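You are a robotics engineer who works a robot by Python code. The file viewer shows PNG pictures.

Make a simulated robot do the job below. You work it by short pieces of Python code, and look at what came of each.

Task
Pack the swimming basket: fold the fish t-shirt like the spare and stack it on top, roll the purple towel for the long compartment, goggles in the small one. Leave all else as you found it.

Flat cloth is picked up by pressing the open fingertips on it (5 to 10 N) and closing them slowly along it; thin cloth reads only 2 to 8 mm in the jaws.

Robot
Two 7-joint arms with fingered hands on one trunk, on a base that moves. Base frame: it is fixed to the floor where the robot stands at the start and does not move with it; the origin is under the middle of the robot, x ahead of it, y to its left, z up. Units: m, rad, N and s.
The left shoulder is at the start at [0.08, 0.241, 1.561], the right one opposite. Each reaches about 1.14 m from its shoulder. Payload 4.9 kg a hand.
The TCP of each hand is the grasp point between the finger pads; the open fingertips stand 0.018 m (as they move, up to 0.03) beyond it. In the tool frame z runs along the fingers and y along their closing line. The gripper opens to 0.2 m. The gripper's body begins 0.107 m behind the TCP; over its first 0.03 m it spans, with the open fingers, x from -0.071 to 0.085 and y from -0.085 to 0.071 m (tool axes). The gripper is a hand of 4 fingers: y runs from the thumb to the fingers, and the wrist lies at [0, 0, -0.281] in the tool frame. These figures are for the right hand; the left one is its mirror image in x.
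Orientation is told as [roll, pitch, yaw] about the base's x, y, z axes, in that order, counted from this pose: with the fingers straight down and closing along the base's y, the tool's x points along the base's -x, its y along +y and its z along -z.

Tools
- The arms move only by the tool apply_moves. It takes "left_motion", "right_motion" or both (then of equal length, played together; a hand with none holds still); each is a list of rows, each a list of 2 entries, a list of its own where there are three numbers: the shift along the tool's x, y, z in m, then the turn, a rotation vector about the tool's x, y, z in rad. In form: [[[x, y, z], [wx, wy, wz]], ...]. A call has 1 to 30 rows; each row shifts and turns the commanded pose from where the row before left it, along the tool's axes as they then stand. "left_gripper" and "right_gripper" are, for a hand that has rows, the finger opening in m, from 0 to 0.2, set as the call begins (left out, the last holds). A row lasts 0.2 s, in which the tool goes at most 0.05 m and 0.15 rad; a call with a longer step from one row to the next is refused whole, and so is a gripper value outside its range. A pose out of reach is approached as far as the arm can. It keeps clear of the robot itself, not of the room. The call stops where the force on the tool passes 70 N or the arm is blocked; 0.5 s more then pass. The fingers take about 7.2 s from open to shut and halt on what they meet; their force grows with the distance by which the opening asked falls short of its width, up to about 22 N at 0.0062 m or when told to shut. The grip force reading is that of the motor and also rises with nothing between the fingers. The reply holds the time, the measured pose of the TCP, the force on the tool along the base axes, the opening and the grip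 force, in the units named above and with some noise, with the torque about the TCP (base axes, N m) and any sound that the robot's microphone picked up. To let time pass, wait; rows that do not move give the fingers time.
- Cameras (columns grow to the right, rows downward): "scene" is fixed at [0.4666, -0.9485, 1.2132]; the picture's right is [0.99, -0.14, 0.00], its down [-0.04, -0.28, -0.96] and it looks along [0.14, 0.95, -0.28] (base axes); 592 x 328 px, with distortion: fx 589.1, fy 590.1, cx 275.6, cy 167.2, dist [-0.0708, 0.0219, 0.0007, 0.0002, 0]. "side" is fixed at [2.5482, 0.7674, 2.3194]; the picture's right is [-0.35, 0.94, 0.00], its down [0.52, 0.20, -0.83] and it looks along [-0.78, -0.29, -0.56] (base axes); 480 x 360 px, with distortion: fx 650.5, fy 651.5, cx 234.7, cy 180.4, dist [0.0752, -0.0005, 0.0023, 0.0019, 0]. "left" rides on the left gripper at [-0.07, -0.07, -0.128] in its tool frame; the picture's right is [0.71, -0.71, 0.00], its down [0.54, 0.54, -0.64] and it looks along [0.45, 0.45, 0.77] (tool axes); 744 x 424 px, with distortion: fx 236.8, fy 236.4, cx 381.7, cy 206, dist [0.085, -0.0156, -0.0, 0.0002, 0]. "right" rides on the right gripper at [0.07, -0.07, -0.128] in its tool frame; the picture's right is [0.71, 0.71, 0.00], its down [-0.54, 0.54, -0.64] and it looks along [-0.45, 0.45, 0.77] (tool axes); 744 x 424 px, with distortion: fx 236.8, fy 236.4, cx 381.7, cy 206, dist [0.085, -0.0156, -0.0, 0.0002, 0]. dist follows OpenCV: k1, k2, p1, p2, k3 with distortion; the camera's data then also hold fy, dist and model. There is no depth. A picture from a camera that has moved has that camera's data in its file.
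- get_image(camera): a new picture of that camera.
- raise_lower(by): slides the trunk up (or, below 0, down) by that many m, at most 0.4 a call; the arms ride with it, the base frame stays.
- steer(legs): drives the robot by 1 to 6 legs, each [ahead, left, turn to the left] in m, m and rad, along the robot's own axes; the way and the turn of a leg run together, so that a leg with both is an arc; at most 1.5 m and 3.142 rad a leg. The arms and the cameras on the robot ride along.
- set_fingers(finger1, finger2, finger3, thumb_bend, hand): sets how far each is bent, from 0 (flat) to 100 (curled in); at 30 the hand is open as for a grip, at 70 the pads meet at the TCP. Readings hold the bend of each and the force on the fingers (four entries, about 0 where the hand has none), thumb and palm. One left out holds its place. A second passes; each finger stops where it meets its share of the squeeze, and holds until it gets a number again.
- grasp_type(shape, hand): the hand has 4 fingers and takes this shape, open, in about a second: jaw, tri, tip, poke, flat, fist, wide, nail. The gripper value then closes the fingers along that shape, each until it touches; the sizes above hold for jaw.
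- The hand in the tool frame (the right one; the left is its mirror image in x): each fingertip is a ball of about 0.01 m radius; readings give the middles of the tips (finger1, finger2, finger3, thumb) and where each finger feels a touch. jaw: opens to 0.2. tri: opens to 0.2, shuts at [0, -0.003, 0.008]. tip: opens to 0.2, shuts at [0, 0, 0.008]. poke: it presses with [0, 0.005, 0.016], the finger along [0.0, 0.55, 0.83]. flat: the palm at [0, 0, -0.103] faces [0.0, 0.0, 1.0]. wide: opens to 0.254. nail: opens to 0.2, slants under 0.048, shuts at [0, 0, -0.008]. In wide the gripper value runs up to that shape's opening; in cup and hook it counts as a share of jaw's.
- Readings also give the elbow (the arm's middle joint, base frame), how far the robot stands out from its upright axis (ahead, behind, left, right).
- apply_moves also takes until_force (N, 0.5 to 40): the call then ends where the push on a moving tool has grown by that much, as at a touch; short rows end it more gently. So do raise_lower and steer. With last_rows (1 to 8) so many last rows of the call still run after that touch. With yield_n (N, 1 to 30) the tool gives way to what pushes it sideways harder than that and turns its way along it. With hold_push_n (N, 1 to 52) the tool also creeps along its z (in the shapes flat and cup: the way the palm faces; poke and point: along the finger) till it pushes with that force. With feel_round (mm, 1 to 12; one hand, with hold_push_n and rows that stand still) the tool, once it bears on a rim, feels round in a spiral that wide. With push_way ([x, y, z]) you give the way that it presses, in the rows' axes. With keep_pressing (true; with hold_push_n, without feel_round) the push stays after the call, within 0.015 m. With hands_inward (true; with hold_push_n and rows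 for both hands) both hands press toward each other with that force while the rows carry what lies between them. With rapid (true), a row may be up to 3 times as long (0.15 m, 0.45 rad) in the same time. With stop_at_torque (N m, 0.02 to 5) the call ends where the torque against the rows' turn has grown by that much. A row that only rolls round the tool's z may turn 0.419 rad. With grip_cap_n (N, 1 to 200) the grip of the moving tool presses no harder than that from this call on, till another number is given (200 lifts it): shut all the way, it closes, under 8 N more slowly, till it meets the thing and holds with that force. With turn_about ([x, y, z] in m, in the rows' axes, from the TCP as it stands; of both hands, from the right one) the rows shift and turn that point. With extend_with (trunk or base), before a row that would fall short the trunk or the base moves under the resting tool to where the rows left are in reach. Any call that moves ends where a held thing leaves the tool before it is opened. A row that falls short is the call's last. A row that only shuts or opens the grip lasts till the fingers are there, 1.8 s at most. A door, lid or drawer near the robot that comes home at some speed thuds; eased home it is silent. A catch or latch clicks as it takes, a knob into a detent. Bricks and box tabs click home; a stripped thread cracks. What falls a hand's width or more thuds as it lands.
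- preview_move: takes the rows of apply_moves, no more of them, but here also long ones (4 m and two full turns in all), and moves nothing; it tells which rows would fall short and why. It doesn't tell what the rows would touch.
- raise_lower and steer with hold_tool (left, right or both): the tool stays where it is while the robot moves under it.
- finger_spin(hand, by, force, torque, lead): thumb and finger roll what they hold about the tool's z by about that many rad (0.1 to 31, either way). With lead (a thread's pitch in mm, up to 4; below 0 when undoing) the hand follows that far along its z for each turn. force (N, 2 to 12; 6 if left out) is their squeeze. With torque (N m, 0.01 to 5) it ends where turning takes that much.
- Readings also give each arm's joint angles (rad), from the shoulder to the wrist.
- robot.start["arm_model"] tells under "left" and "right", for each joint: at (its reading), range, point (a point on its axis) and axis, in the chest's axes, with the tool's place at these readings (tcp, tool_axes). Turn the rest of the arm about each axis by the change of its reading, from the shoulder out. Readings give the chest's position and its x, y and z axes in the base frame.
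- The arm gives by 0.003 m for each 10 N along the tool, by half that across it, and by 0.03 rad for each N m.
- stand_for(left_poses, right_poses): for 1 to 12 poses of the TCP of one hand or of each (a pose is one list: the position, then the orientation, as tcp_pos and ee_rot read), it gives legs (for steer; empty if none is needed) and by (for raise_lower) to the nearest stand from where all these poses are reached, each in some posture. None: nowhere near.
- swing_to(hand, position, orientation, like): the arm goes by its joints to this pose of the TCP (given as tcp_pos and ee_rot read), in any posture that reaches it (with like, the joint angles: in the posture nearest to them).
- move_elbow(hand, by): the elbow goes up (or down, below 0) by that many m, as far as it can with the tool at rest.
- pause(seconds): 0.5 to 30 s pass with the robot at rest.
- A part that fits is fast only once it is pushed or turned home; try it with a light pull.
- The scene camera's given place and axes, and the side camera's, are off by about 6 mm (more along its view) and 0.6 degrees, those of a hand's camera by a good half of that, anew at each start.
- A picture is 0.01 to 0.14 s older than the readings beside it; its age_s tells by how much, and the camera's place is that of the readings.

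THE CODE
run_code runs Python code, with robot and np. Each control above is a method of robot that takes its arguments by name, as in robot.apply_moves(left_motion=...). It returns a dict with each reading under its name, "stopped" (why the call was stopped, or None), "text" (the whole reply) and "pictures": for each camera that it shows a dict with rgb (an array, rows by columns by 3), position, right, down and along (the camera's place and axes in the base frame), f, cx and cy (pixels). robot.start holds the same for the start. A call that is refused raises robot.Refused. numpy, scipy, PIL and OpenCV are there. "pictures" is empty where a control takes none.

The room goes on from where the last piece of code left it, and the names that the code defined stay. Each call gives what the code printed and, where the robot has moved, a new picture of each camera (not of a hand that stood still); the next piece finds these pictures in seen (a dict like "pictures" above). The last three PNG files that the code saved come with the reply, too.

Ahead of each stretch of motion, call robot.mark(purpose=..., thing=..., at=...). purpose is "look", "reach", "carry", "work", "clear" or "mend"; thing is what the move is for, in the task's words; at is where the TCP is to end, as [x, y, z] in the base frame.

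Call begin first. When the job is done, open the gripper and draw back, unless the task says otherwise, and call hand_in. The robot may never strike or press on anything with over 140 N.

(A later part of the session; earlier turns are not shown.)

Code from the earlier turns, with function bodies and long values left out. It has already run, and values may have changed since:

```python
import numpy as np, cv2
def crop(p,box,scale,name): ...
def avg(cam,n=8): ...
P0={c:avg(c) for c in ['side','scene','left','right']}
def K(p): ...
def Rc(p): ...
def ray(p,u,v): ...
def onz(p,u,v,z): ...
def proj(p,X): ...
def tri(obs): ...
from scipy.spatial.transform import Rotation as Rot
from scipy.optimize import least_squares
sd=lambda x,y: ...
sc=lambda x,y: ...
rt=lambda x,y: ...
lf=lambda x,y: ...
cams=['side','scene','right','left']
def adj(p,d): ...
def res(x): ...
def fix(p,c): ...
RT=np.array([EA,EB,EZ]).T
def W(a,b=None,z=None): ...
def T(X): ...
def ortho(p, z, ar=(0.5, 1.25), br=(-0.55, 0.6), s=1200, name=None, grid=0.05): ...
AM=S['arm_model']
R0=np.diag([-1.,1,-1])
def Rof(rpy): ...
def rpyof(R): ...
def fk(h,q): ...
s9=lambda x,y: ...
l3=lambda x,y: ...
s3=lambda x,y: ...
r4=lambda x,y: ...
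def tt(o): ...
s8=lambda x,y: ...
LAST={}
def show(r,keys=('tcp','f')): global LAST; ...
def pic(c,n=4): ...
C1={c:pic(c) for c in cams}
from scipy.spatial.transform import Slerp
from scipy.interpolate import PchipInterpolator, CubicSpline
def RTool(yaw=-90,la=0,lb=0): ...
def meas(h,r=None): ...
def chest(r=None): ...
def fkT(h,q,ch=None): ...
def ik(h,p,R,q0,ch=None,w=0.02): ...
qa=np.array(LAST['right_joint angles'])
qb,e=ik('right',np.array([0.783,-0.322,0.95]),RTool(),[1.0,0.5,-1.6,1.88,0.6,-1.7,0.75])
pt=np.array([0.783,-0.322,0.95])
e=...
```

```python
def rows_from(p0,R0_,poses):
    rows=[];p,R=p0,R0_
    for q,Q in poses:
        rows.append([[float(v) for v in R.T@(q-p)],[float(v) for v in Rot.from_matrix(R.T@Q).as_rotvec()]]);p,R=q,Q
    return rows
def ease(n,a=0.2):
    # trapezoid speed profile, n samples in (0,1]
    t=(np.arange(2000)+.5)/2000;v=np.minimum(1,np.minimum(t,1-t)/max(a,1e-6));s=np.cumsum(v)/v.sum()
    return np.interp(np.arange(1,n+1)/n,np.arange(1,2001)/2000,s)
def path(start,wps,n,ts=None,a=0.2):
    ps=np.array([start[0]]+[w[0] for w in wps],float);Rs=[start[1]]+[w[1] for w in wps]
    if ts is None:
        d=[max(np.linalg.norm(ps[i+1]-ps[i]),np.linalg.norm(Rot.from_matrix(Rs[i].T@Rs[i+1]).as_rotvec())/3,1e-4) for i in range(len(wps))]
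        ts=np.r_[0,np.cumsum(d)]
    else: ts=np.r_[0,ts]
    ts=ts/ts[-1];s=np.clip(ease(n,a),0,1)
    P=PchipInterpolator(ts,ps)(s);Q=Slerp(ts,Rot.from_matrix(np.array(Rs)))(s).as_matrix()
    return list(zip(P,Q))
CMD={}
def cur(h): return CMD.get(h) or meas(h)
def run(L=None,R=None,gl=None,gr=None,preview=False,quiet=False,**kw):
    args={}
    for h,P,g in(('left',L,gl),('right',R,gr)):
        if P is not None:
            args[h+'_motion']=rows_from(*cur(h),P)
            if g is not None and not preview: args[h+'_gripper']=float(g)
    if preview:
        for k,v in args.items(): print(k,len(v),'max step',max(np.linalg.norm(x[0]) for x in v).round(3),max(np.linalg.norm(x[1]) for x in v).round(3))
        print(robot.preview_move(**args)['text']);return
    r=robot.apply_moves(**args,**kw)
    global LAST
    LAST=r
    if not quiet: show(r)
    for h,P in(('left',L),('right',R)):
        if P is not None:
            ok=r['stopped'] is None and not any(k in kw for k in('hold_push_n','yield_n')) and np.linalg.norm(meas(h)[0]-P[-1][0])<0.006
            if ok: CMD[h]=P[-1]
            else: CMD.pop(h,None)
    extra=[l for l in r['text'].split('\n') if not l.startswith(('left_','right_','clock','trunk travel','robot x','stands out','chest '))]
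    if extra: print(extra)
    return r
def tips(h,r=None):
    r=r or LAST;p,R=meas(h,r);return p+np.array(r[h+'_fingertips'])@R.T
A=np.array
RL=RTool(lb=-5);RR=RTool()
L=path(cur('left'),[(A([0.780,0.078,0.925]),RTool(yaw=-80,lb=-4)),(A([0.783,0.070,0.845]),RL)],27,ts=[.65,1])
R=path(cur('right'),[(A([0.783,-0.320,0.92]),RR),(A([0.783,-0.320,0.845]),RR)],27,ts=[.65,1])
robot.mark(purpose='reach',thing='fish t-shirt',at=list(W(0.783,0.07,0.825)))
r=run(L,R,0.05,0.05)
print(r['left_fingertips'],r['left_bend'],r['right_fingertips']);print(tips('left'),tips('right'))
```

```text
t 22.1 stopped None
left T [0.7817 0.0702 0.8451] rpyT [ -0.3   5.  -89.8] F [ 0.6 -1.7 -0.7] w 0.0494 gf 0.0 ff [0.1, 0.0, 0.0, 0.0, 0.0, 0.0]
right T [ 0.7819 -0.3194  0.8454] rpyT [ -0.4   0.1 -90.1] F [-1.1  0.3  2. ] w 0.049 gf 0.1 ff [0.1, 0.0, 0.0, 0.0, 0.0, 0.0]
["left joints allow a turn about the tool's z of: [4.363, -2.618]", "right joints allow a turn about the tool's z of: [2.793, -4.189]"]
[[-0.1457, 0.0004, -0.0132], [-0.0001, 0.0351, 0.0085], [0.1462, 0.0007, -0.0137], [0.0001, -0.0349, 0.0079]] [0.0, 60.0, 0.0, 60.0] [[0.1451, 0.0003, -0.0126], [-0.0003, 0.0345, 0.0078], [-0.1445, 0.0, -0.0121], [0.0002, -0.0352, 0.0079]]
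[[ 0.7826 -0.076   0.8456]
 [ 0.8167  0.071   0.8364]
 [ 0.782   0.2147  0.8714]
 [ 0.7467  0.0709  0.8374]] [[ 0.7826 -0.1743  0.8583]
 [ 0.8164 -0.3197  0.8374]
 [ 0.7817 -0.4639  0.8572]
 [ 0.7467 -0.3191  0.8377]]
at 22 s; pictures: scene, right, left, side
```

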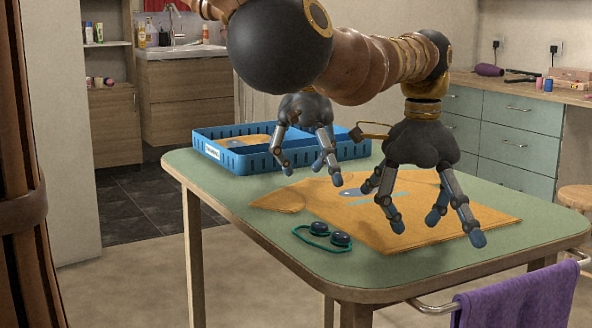

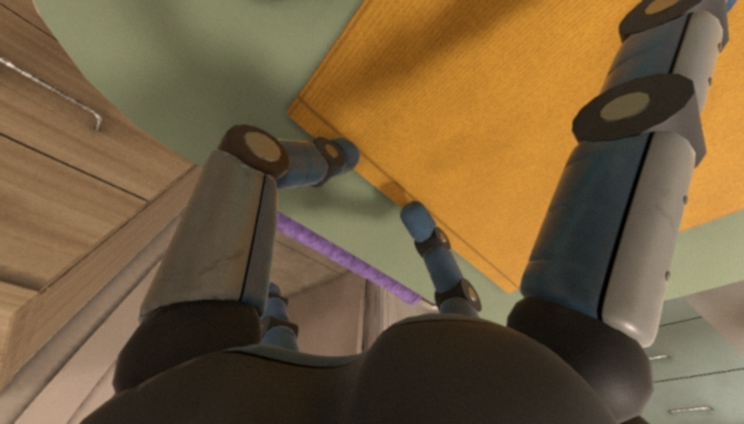

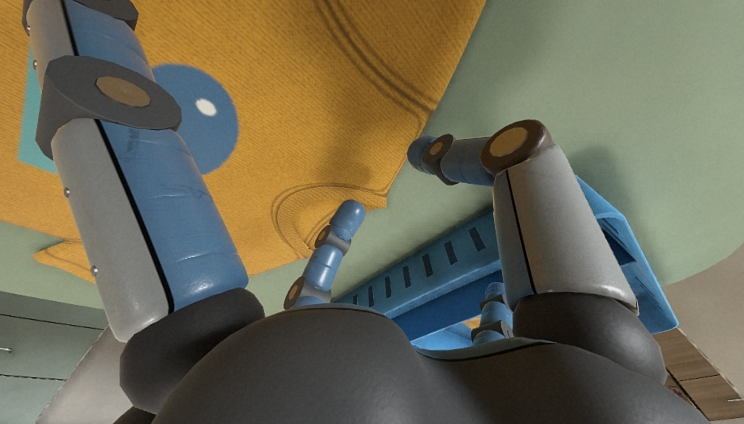

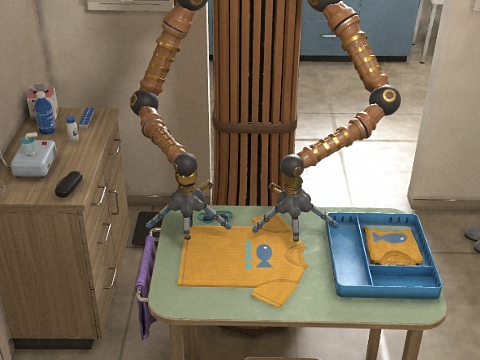

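```python
def still(h,n): return [cur(h)]*n
L=path(cur('left'),[(A([0.7835,0.071,0.826]),RL)],4,a=0.1);R=path(cur('right'),[(A([0.7835,-0.320,0.826]),RR)],4,a=0.1)
L+= [L[-1]]*5;R+=[R[-1]]*5
r=run(L,R,hold_push_n=6)
print(tips('left'),tips('right'))
```

```text
t 24.6 stopped None
left T [0.7824 0.0719 0.8207] rpyT [  0.2   4.9 -89.7] F [ 0.8 -1.4  6.3] w 0.0479 gf 0.0 ff [0.0, 0.0, 0.1, 0.1, 0.1, 0.1]
right T [ 0.7822 -0.3192  0.8274] rpyT [ -0.4   0.1 -90.1] F [ 1.5 -1.1  2. ] w 0.049 gf 0.0 ff [0.0, 0.0, 0.0, 0.0, 0.1, 0.0]
["left joints allow a turn about the tool's z of: [4.363, -2.618]", "right joints allow a turn about the tool's z of: [2.793, -4.189]"]
[[ 0.7835 -0.0744  0.8213]
 [ 0.8162  0.0725  0.813 ]
 [ 0.7823  0.2164  0.8469]
 [ 0.7485  0.0724  0.8121]] [[ 0.7828 -0.1742  0.8403]
 [ 0.8166 -0.3196  0.8194]
 [ 0.782  -0.4638  0.8392]
 [ 0.7469 -0.319   0.8197]]
at 25 s; pictures: scene, right, left, side
```

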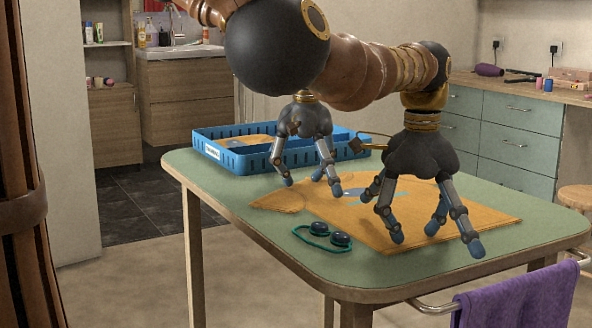

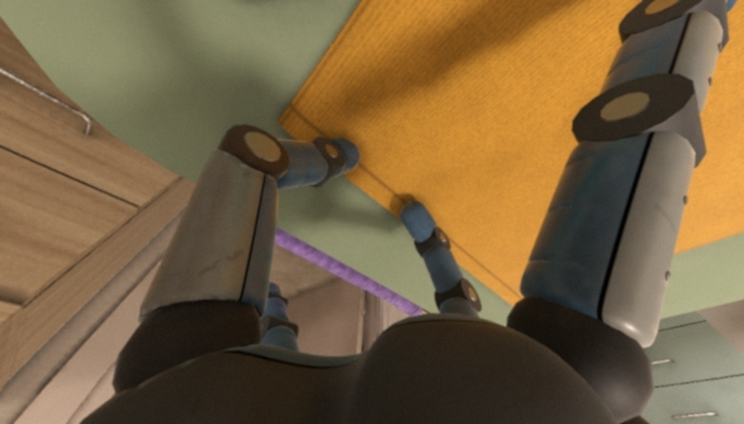

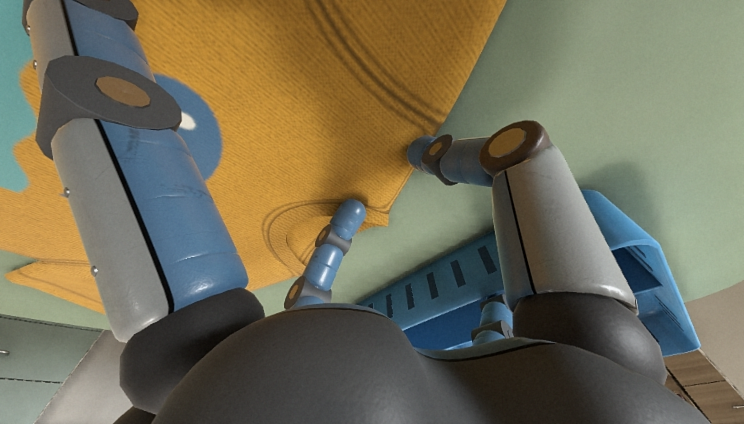

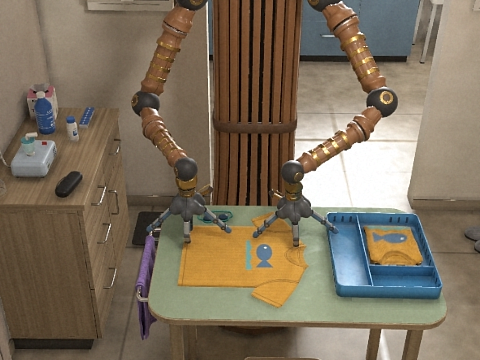

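```python
print(LAST['text'])
R=path(cur('right'),[(A([0.7830,-0.320,0.822]),RR)],2,a=0.1);R+=[R[-1]]*4
r=run(None,R,hold_push_n=7)
print(tips('right'))
```

```text
clock: 24.6
left_tcp_pos: [0.7164, 0.3227, 0.8207]
left_ee_rot: [0.003, 0.086, -1.234]
left_ft_force: [1.2, -1.1, 6.3]
left_mean force: [1.74, -0.98, 6.51]
left_wrist_torque: [-0.01, 0.08, 0.17]
left_grip_width: 0.0479
left_finger_force: 0.0
left_shape: tip
left_bend: [0.0, 60.0, 0.0, 60.0]
left_finger forces: [0.0, 0.0, 0.1, 0.1, 0.1, 0.1]
left_fingertips: [[-0.1457, 0.0004, -0.0132], [-0.0002, 0.0337, 0.0078], [0.1462, 0.0007, -0.0137], [0.0, -0.034, 0.0085]]
left_joint angles: [0.768, 0.883, -1.99, 1.545, 0.798, -1.306, 1.079]
left_elbow: [0.415, 0.529, 1.265]
right_tcp_pos: [0.8435, -0.0472, 0.8274]
right_ee_rot: [-0.007, 0.002, -1.241]
right_ft_force: [1.8, -0.5, 2.0]
right_mean force: [1.4, -0.29, 2.16]
right_wrist_torque: [0.1, 0.27, 0.02]
right_grip_width: 0.049
right_finger_force: 0.0
right_shape: tip
right_bend: [0.0, 60.0, 0.0, 60.0]
right_finger forces: [0.0, 0.0, 0.0, 0.0, 0.1, 0.0]
right_fingertips: [[0.1451, 0.0003, -0.0126], [-0.0003, 0.0345, 0.0078], [-0.1445, 0.0, -0.0121], [0.0002, -0.0352, 0.0079]]
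right_joint angles: [1.183, 0.513, -1.714, 1.588, 0.511, -1.52, 0.52]
right_elbow: [0.556, -0.342, 1.169]
left joints allow a turn about the tool's z of: [4.363, -2.618]
right joints allow a turn about the tool's z of: [2.793, -4.189]
trunk travel left (down, up): [-0.579, 0.261]
robot x, y, heading: [0.227, -0.0063, 0.329]
stands out: [0.65, 0.3, 0.53, 0.52]
chest position: [0.2358, -0.0041, 1.5611]
chest axes: [[0.9465, 0.3226, -0.0034], [-0.3226, 0.9465, 0.0004], [0.0034, 0.0008, 1.0]]
t 26.3 stopped None
left T [0.7822 0.0714 0.8203] rpyT [  0.2   4.9 -89.7] F [ 0.3 -0.9  6.3] w 0.0502 gf 0.1 ff [0.1, 0.0, 0.2, 0.1, 0.0, 0.0]
right T [ 0.7832 -0.3199  0.8207] rpyT [  0.1   0.3 -89.6] F [-0.7 -0.3  5.6] w 0.0502 gf 0.0 ff [0.1, 0.0, 0.0, 0.1, 0.1, 0.0]
["right joints allow a turn about the tool's z of: [2.793, -4.189]"]
[[ 0.7824 -0.1749  0.834 ]
 [ 0.8177 -0.3199  0.813 ]
 [ 0.7842 -0.4645  0.8321]
 [ 0.748  -0.3199  0.8127]]
at 26 s; pictures: scene, right, side
```

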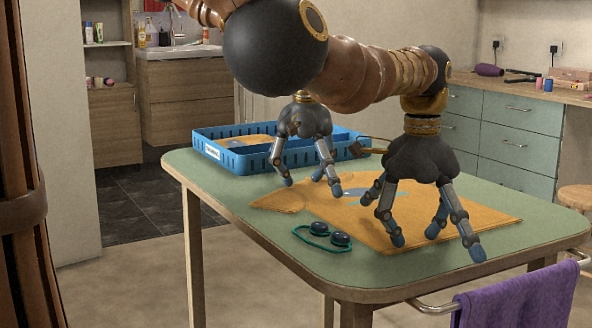

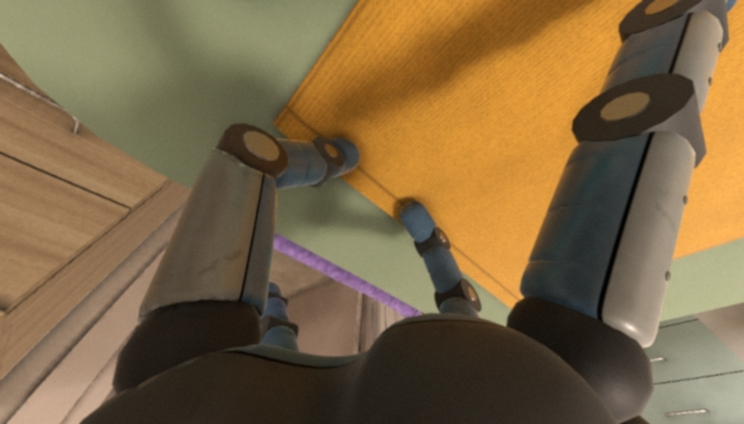

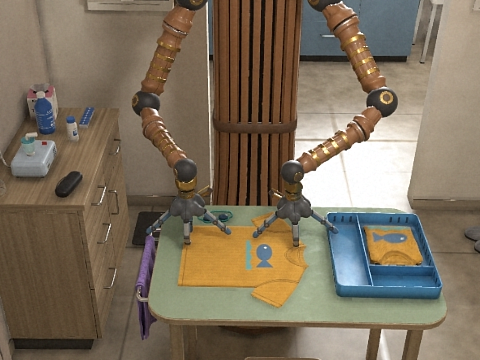

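```python
robot.mark(purpose='work',thing='fish t-shirt',at=list(W(0.783,0.072,0.821)))
r=run(still('left',10),still('right',10),0.0,0.0)
print(tips('left'),tips('right'))
CMD.clear()
crop(avg('left',2),(250,80,550,300),4,'a.png');crop(avg('right',3),(230,80,530,300),4,'b.png');crop(avg('scene',4),(230,130,550,290),4,'c.png')
```

```text
t 31.0 stopped None
left T [0.7827 0.072  0.8219] rpyT [  0.    4.9 -89.7] F [0.9 0.3 9.6] w 0.0 gf 22.2 ff [0.0, 0.1, 5.8, 0.0, 0.0, 0.1]
right T [ 0.7834 -0.3197  0.8222] rpyT [  0.3   0.3 -89.6] F [-0.2  0.7  8.7] w 0.0 gf 21.8 ff [0.0, 0.0, 0.1, 0.0, 0.1, 0.1]
["left joints allow a turn about the tool's z of: [4.363, -2.618]", "right joints allow a turn about the tool's z of: [2.793, -4.189]"]
[[ 0.7831 -0.0546  0.8103]
 [ 0.7937  0.0725  0.8127]
 [ 0.7813  0.2094  0.8414]
 [ 0.774   0.0727  0.8125]] [[ 0.7826 -0.2044  0.8169]
 [ 0.7909 -0.3195  0.8121]
 [ 0.7841 -0.4346  0.8145]
 [ 0.7745 -0.3193  0.8134]]
at 31 s; pictures: scene, right, left, side, a.png, b.png, c.png
```

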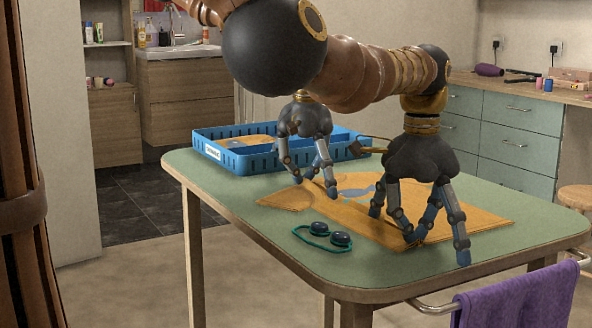

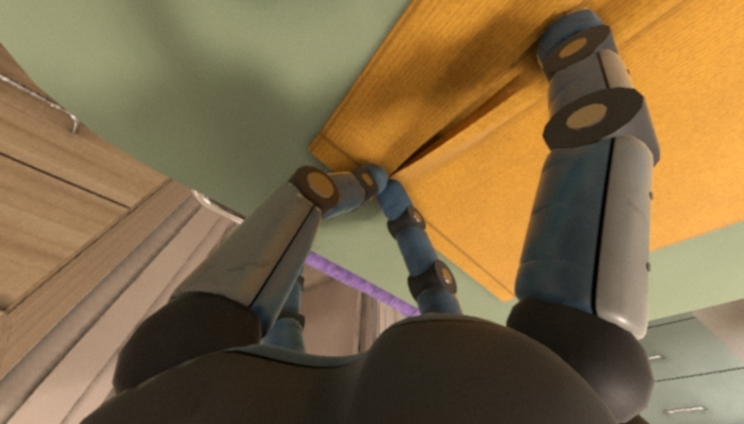

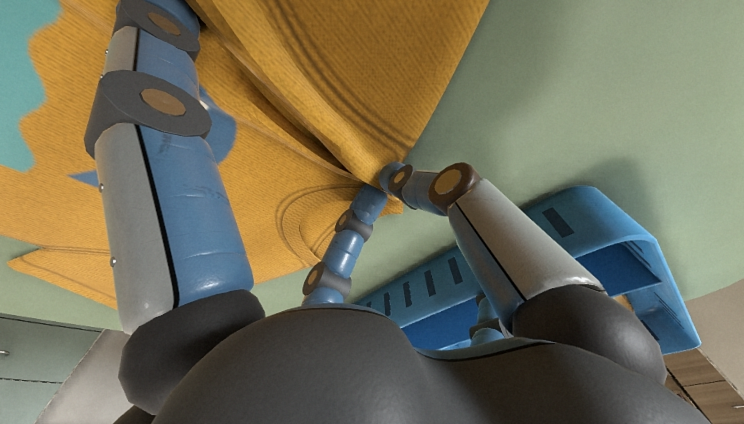

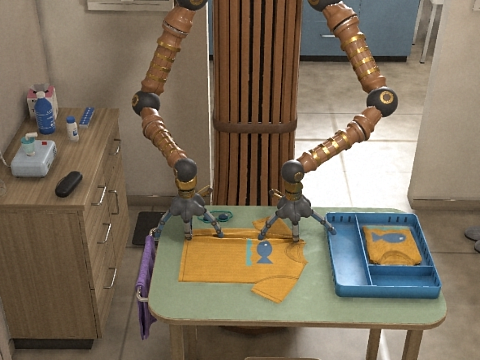

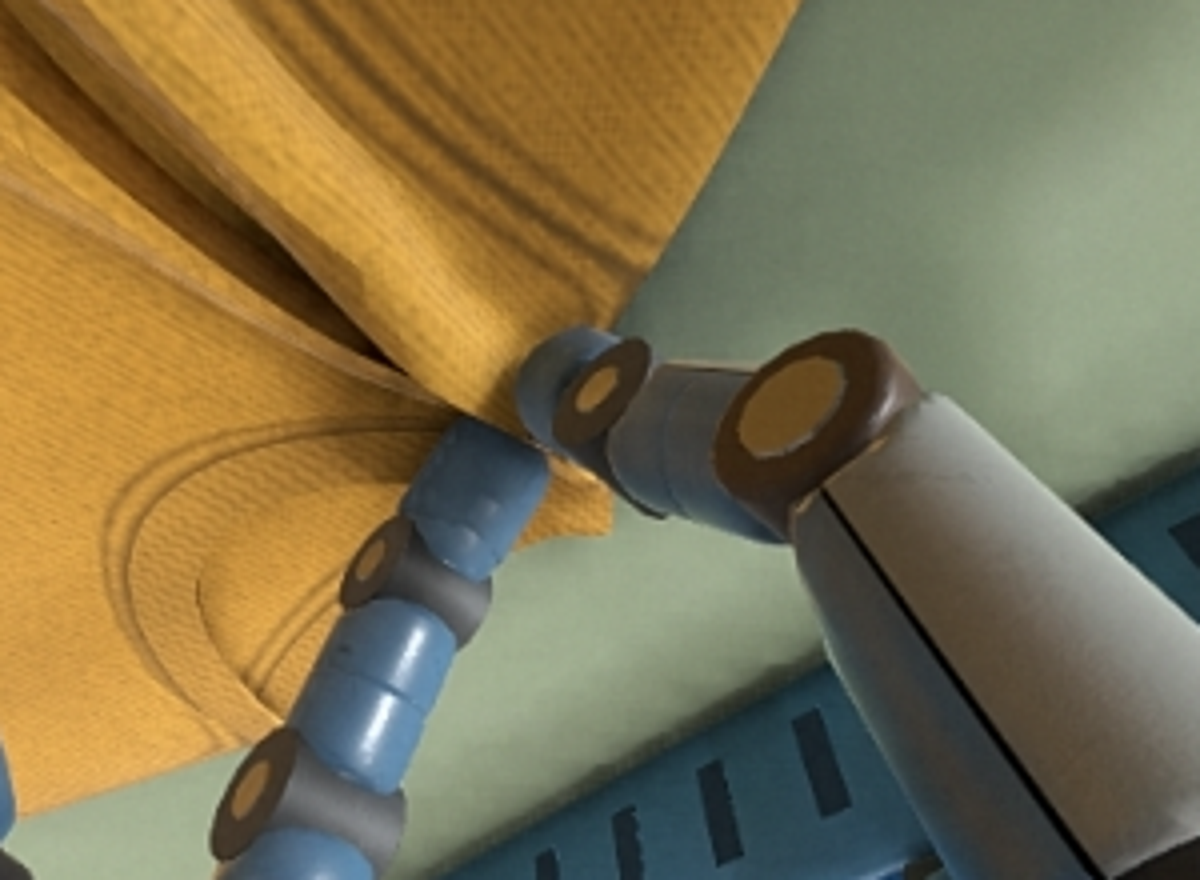

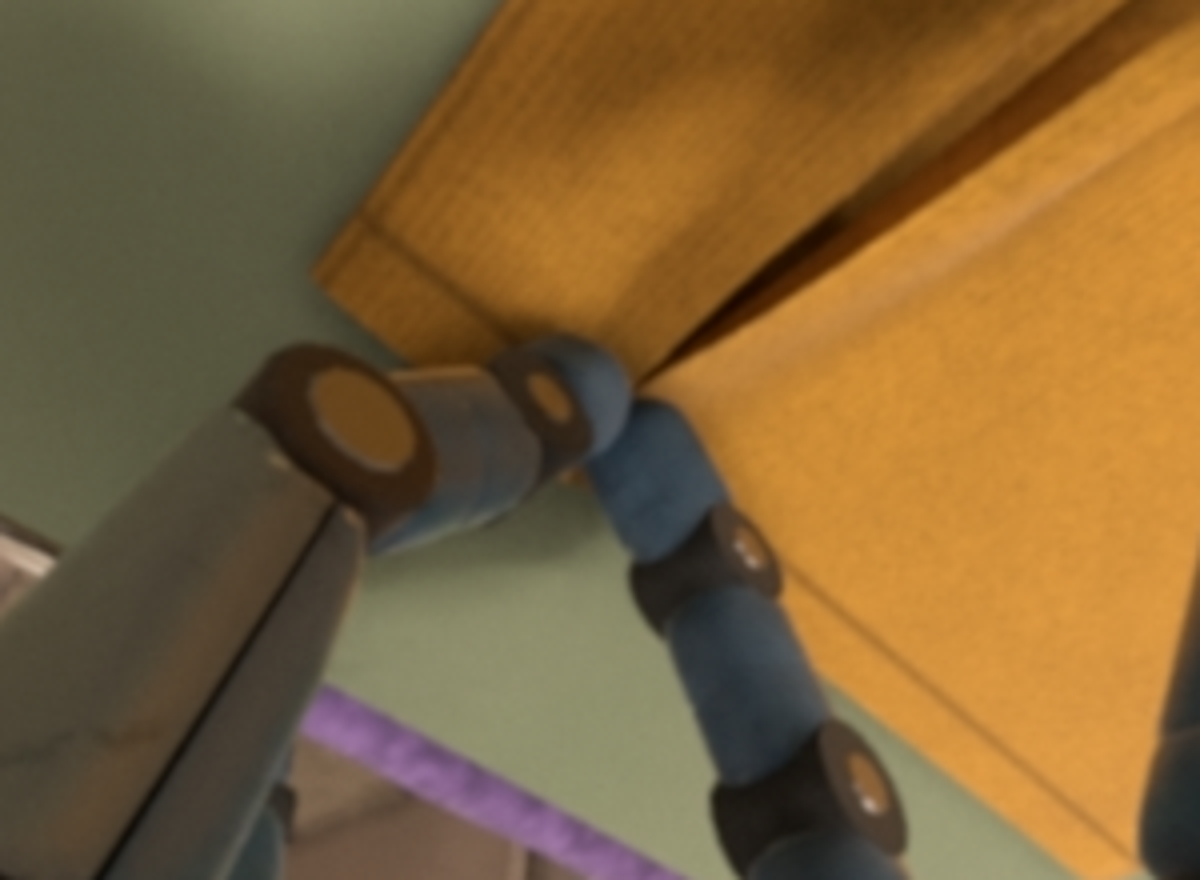

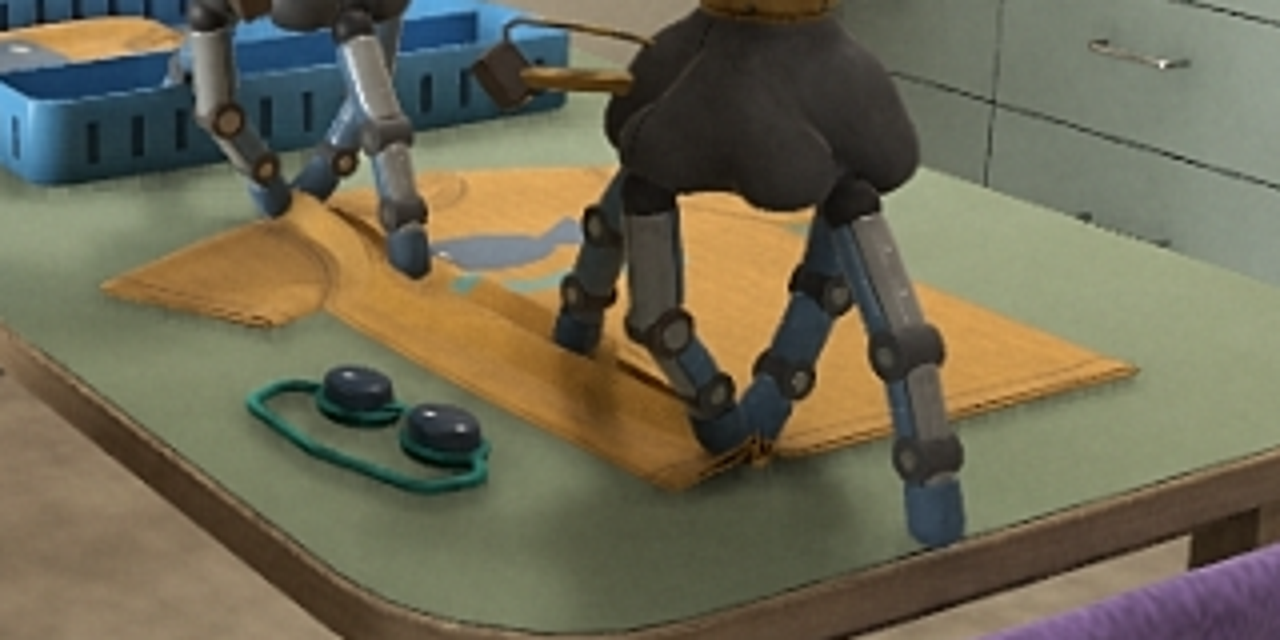

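```python
print(LAST['text'])
p=avg('side',6);crop(p,(260,170,460,310),6,'a.png')
d=np.abs(p['rgb'].astype(int)-P0['side']['rgb']).sum(2)
crop(np.clip(d*3,0,255).astype(np.uint8),(260,170,460,310),6,'b.png')
```

```text
clock: 31.0
left_tcp_pos: [0.7166, 0.3229, 0.8219]
left_ee_rot: [0.0, 0.086, -1.234]
left_ft_force: [0.7, 0.6, 9.6]
left_mean force: [1.34, 0.46, 6.93]
left_wrist_torque: [-0.11, 0.21, 0.14]
left_grip_width: 0.0
left_finger_force: 22.2
left_shape: tip
left_bend: [18.0, 70.0, 10.0, 70.0]
left_finger forces: [0.0, 0.1, 5.8, 0.0, 0.0, 0.1]
left_fingertips: [[-0.1271, -0.0002, 0.0007], [-0.0004, 0.011, 0.0092], [0.1386, -0.0007, -0.0076], [-0.0001, -0.0087, 0.0094]]
left_touch: [-, -, [0.1208, -0.0008, -0.0227], -]
left_joint angles: [0.766, 0.885, -1.984, 1.543, 0.803, -1.309, 1.077]
left_elbow: [0.416, 0.529, 1.265]
right_tcp_pos: [0.8448, -0.0472, 0.8222]
right_ee_rot: [0.005, 0.005, -1.232]
right_ft_force: [-0.4, 0.6, 8.7]
right_mean force: [-0.47, 0.37, 7.64]
right_wrist_torque: [0.04, -0.24, -0.09]
right_grip_width: 0.0
right_finger_force: 21.8
right_shape: tip
right_bend: [26.0, 70.0, 26.0, 70.0]
right_finger forces: [0.0, 0.0, 0.1, 0.0, 0.1, 0.1]
right_fingertips: [[0.1152, 0.0, 0.0059], [0.0001, 0.0074, 0.0101], [-0.115, -0.0002, 0.0071], [0.0004, -0.0089, 0.0088]]
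right_joint angles: [1.192, 0.51, -1.721, 1.58, 0.506, -1.494, 0.504]
right_elbow: [0.554, -0.343, 1.168]
left joints allow a turn about the tool's z of: [4.363, -2.618]
right joints allow a turn about the tool's z of: [2.793, -4.189]
trunk travel left (down, up): [-0.579, 0.261]
robot x, y, heading: [0.227, -0.0063, 0.329]
stands out: [0.64, 0.3, 0.53, 0.51]
chest position: [0.2346, -0.0039, 1.5611]
chest axes: [[0.9465, 0.3226, -0.0027], [-0.3226, 0.9465, 0.0], [0.0026, 0.0009, 1.0]]
at 31 s; pictures: a.png, b.png
```

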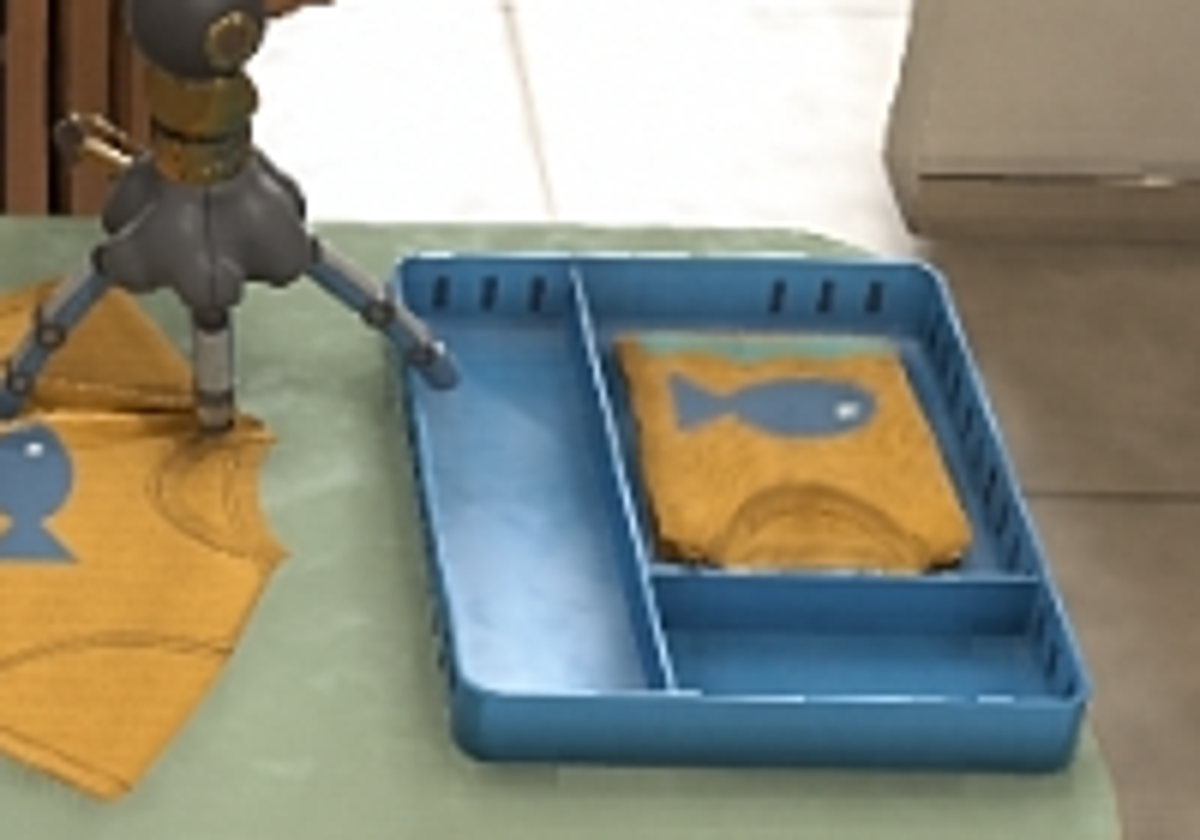

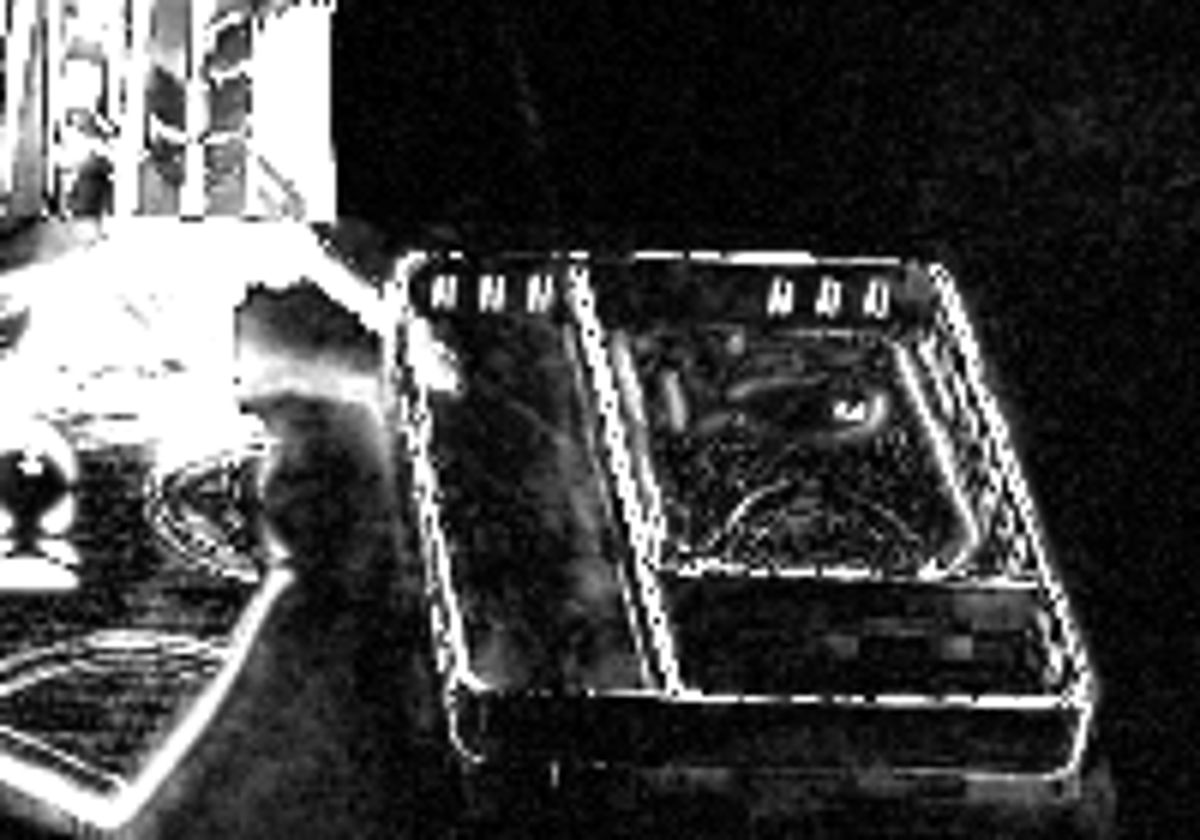

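```python
robot.mark(purpose='mend',thing='fish t-shirt',at=list(W(0.783,0.072,0.821)))
r=show(robot.set_fingers(finger1=0,finger3=0,hand='left'))
print([l for l in r['text'].split('\n') if l.startswith('left')])
```

```text
t 32.3 stopped None
left T [0.7825 0.0728 0.8208] rpyT [ -0.    5.4 -89.7] F [1.8 1.6 5.9] w 0.1262 gf 1.1 ff [0.1, 0.0, 4.2, 0.1, 0.0, 0.0]
right T [ 0.7835 -0.3197  0.8222] rpyT [  0.3   0.3 -89.6] F [-0.4  0.4  8.7] w 0.0 gf 22.0 ff [0.0, 0.1, 0.0, 0.0, 0.0, 0.0]
['left_tcp_pos: [0.7162, 0.3236, 0.8208]', 'left_ee_rot: [0.0, 0.094, -1.234]', 'left_ft_force: [1.2, 2.1, 5.9]', 'left_mean force: [1.28, 1.28, 6.73]', 'left_wrist_torque: [0.03, 0.42, 0.08]', 'left_grip_width: 0.1262', 'left_finger_force: 1.1', 'left_shape: fingers', 'left_bend: [4.0, 70.0, 11.0, 70.0]', 'left_finger forces: [0.1, 0.0, 4.2, 0.1, 0.0, 0.0]', 'left_fingertips: [[-0.1403, -0.0001, -0.0099], [-0.0004, 0.011, 0.0092], [0.1386, -0.0007, -0.0076], [-0.0001, -0.0087, 0.0094]]', 'left_touch: [-, -, [0.1191, 0.0003, -0.0233], -]', 'left_joint angles: [0.759, 0.885, -1.986, 1.539, 0.798, -1.314, 1.08]', 'left_elbow: [0.418, 0.528, 1.265]']
at 32 s; pictures: scene, left, side
```

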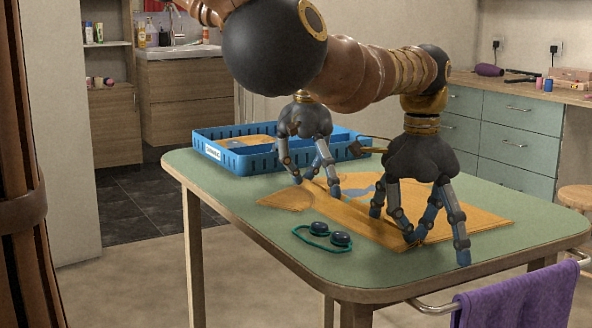

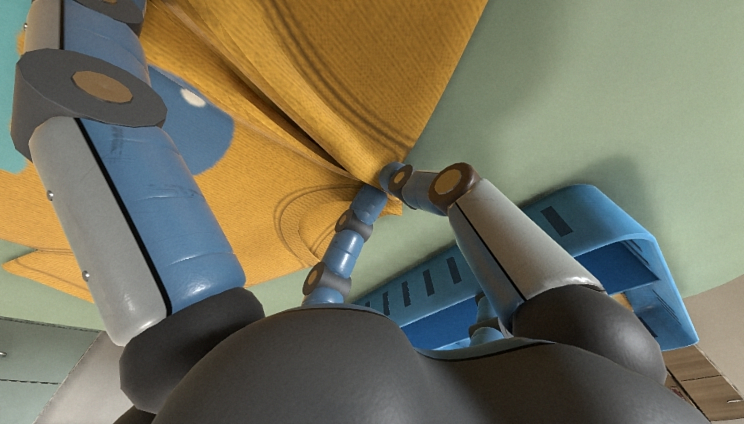

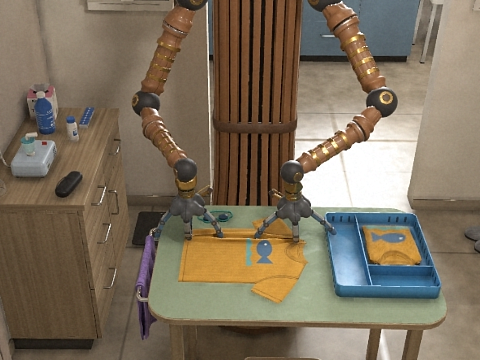

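```python
r=show(robot.pause(seconds=1.0))
print([l for l in r['text'].split('\n') if l.startswith('left')])
```

```text
t 33.3 stopped None
left T [0.7826 0.0723 0.8204] rpyT [  0.    5.1 -89.7] F [1.8 0.7 5.7] w 0.1262 gf 0.2 ff [0.1, 0.1, 0.0, 0.0, 0.3, 0.1]
right T [ 0.7835 -0.3197  0.8222] rpyT [  0.3   0.3 -89.6] F [-0.2  0.5  8.6] w 0.0 gf 22.1 ff [0.0, 0.0, 0.1, 0.0, 0.0, 0.0]
['left_tcp_pos: [0.7164, 0.3231, 0.8204]', 'left_ee_rot: [0.0, 0.089, -1.234]', 'left_ft_force: [1.5, 1.3, 5.7]', 'left_mean force: [1.39, 1.44, 5.68]', 'left_wrist_torque: [-0.2, 0.34, 0.07]', 'left_grip_width: 0.1262', 'left_finger_force: 0.2', 'left_shape: fingers', 'left_bend: [4.0, 70.0, 0.0, 70.0]', 'left_finger forces: [0.1, 0.1, 0.0, 0.0, 0.3, 0.1]', 'left_fingertips: [[-0.1403, -0.0001, -0.0099], [0.0002, 0.0116, 0.0076], [0.1444, -0.0001, -0.0125], [-0.0001, -0.0087, 0.0094]]', 'left_joint angles: [0.763, 0.883, -1.986, 1.539, 0.799, -1.309, 1.079]', 'left_elbow: [0.417, 0.528, 1.265]']
at 33 s; pictures: scene, side
```

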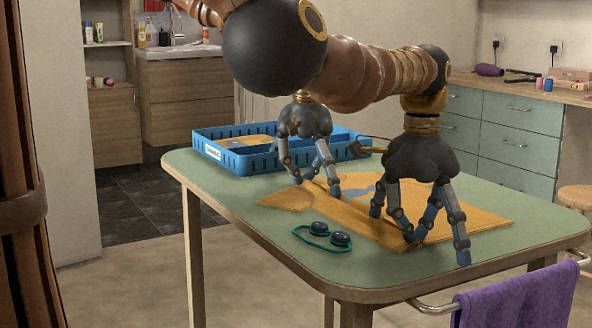

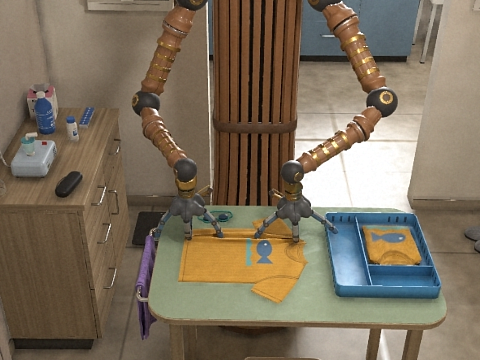

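```python
robot.mark(purpose='work',thing='fish t-shirt',at=list(W(0.80,0.072,0.87)))
r=show(robot.set_fingers(finger2=72,thumb_bend=72,hand='left'))
print(r['left_bend'],r['left_fingertips'])
CMD.clear()
pl,pr=meas('left')[0],meas('right')[0]
L=path(cur('left'),[(pl+[0.004,0.001,0.045],RL)],8);R=path(cur('right'),[(pr+[0.004,-0.001,0.044],RR)],8)
r=run(L,R)
print(r['left_bend'],r['left_fingertips'],r['right_bend'],r['right_fingertips'])
crop(avg('left',2),(250,80,550,300),4,'a.png');crop(avg('right',3),(230,80,530,300),4,'b.png');crop(avg('scene',4),(230,110,550,290),4,'c.png')
```

```text
t 34.7 stopped None
left T [0.7828 0.0727 0.8206] rpyT [  0.1   5.3 -89.7] F [2.4 0.8 5.5] w 0.1262 gf 1.1 ff [0.1, 0.0, 2.4, 0.0, 0.0, 0.0]
right T [ 0.7835 -0.3197  0.8221] rpyT [  0.3   0.3 -89.6] F [-0.4  0.6  8.8] w 0.0 gf 21.5 ff [0.0, 0.0, 0.0, 0.0, 0.0, 0.0]
[4.0, 70.0, 0.0, 70.0] [[-0.1403, -0.0001, -0.0099], [-0.0003, 0.0112, 0.0081], [0.1406, 0.0002, -0.0084], [-0.0005, -0.0101, 0.0078]]
t 36.8 stopped None
left T [0.7857 0.0733 0.8633] rpyT [ -0.1   4.9 -90.3] F [-0.6 -1.5 -0.8] w 0.1262 gf 0.1 ff [0.1, 0.1, 0.1, 0.0, 0.0, 0.1]
right T [ 0.7872 -0.321   0.8636] rpyT [ -0.1  -0.1 -90.1] F [-0.5 -0.5  0. ] w 0.0 gf 3.8 ff [0.0, 0.0, 0.0, 0.0, 0.0, 0.0]
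["left joints allow a turn about the tool's z of: [4.363, -2.618]", "right joints allow a turn about the tool's z of: [2.793, -4.189]"]
[4.0, 69.0, 3.0, 70.0] [[-0.1403, -0.0001, -0.0099], [-0.0003, 0.0112, 0.0081], [0.1396, -0.0001, -0.01], [-0.0005, -0.0101, 0.0078]] [30.0, 70.0, 30.0, 70.0] [[0.1103, -0.0002, 0.0086], [0.0015, 0.0079, 0.0079], [-0.1099, -0.0001, 0.0081], [-0.0004, -0.0073, 0.0074]]
at 37 s; pictures: scene, right, left, side, a.png, b.png, c.png
```

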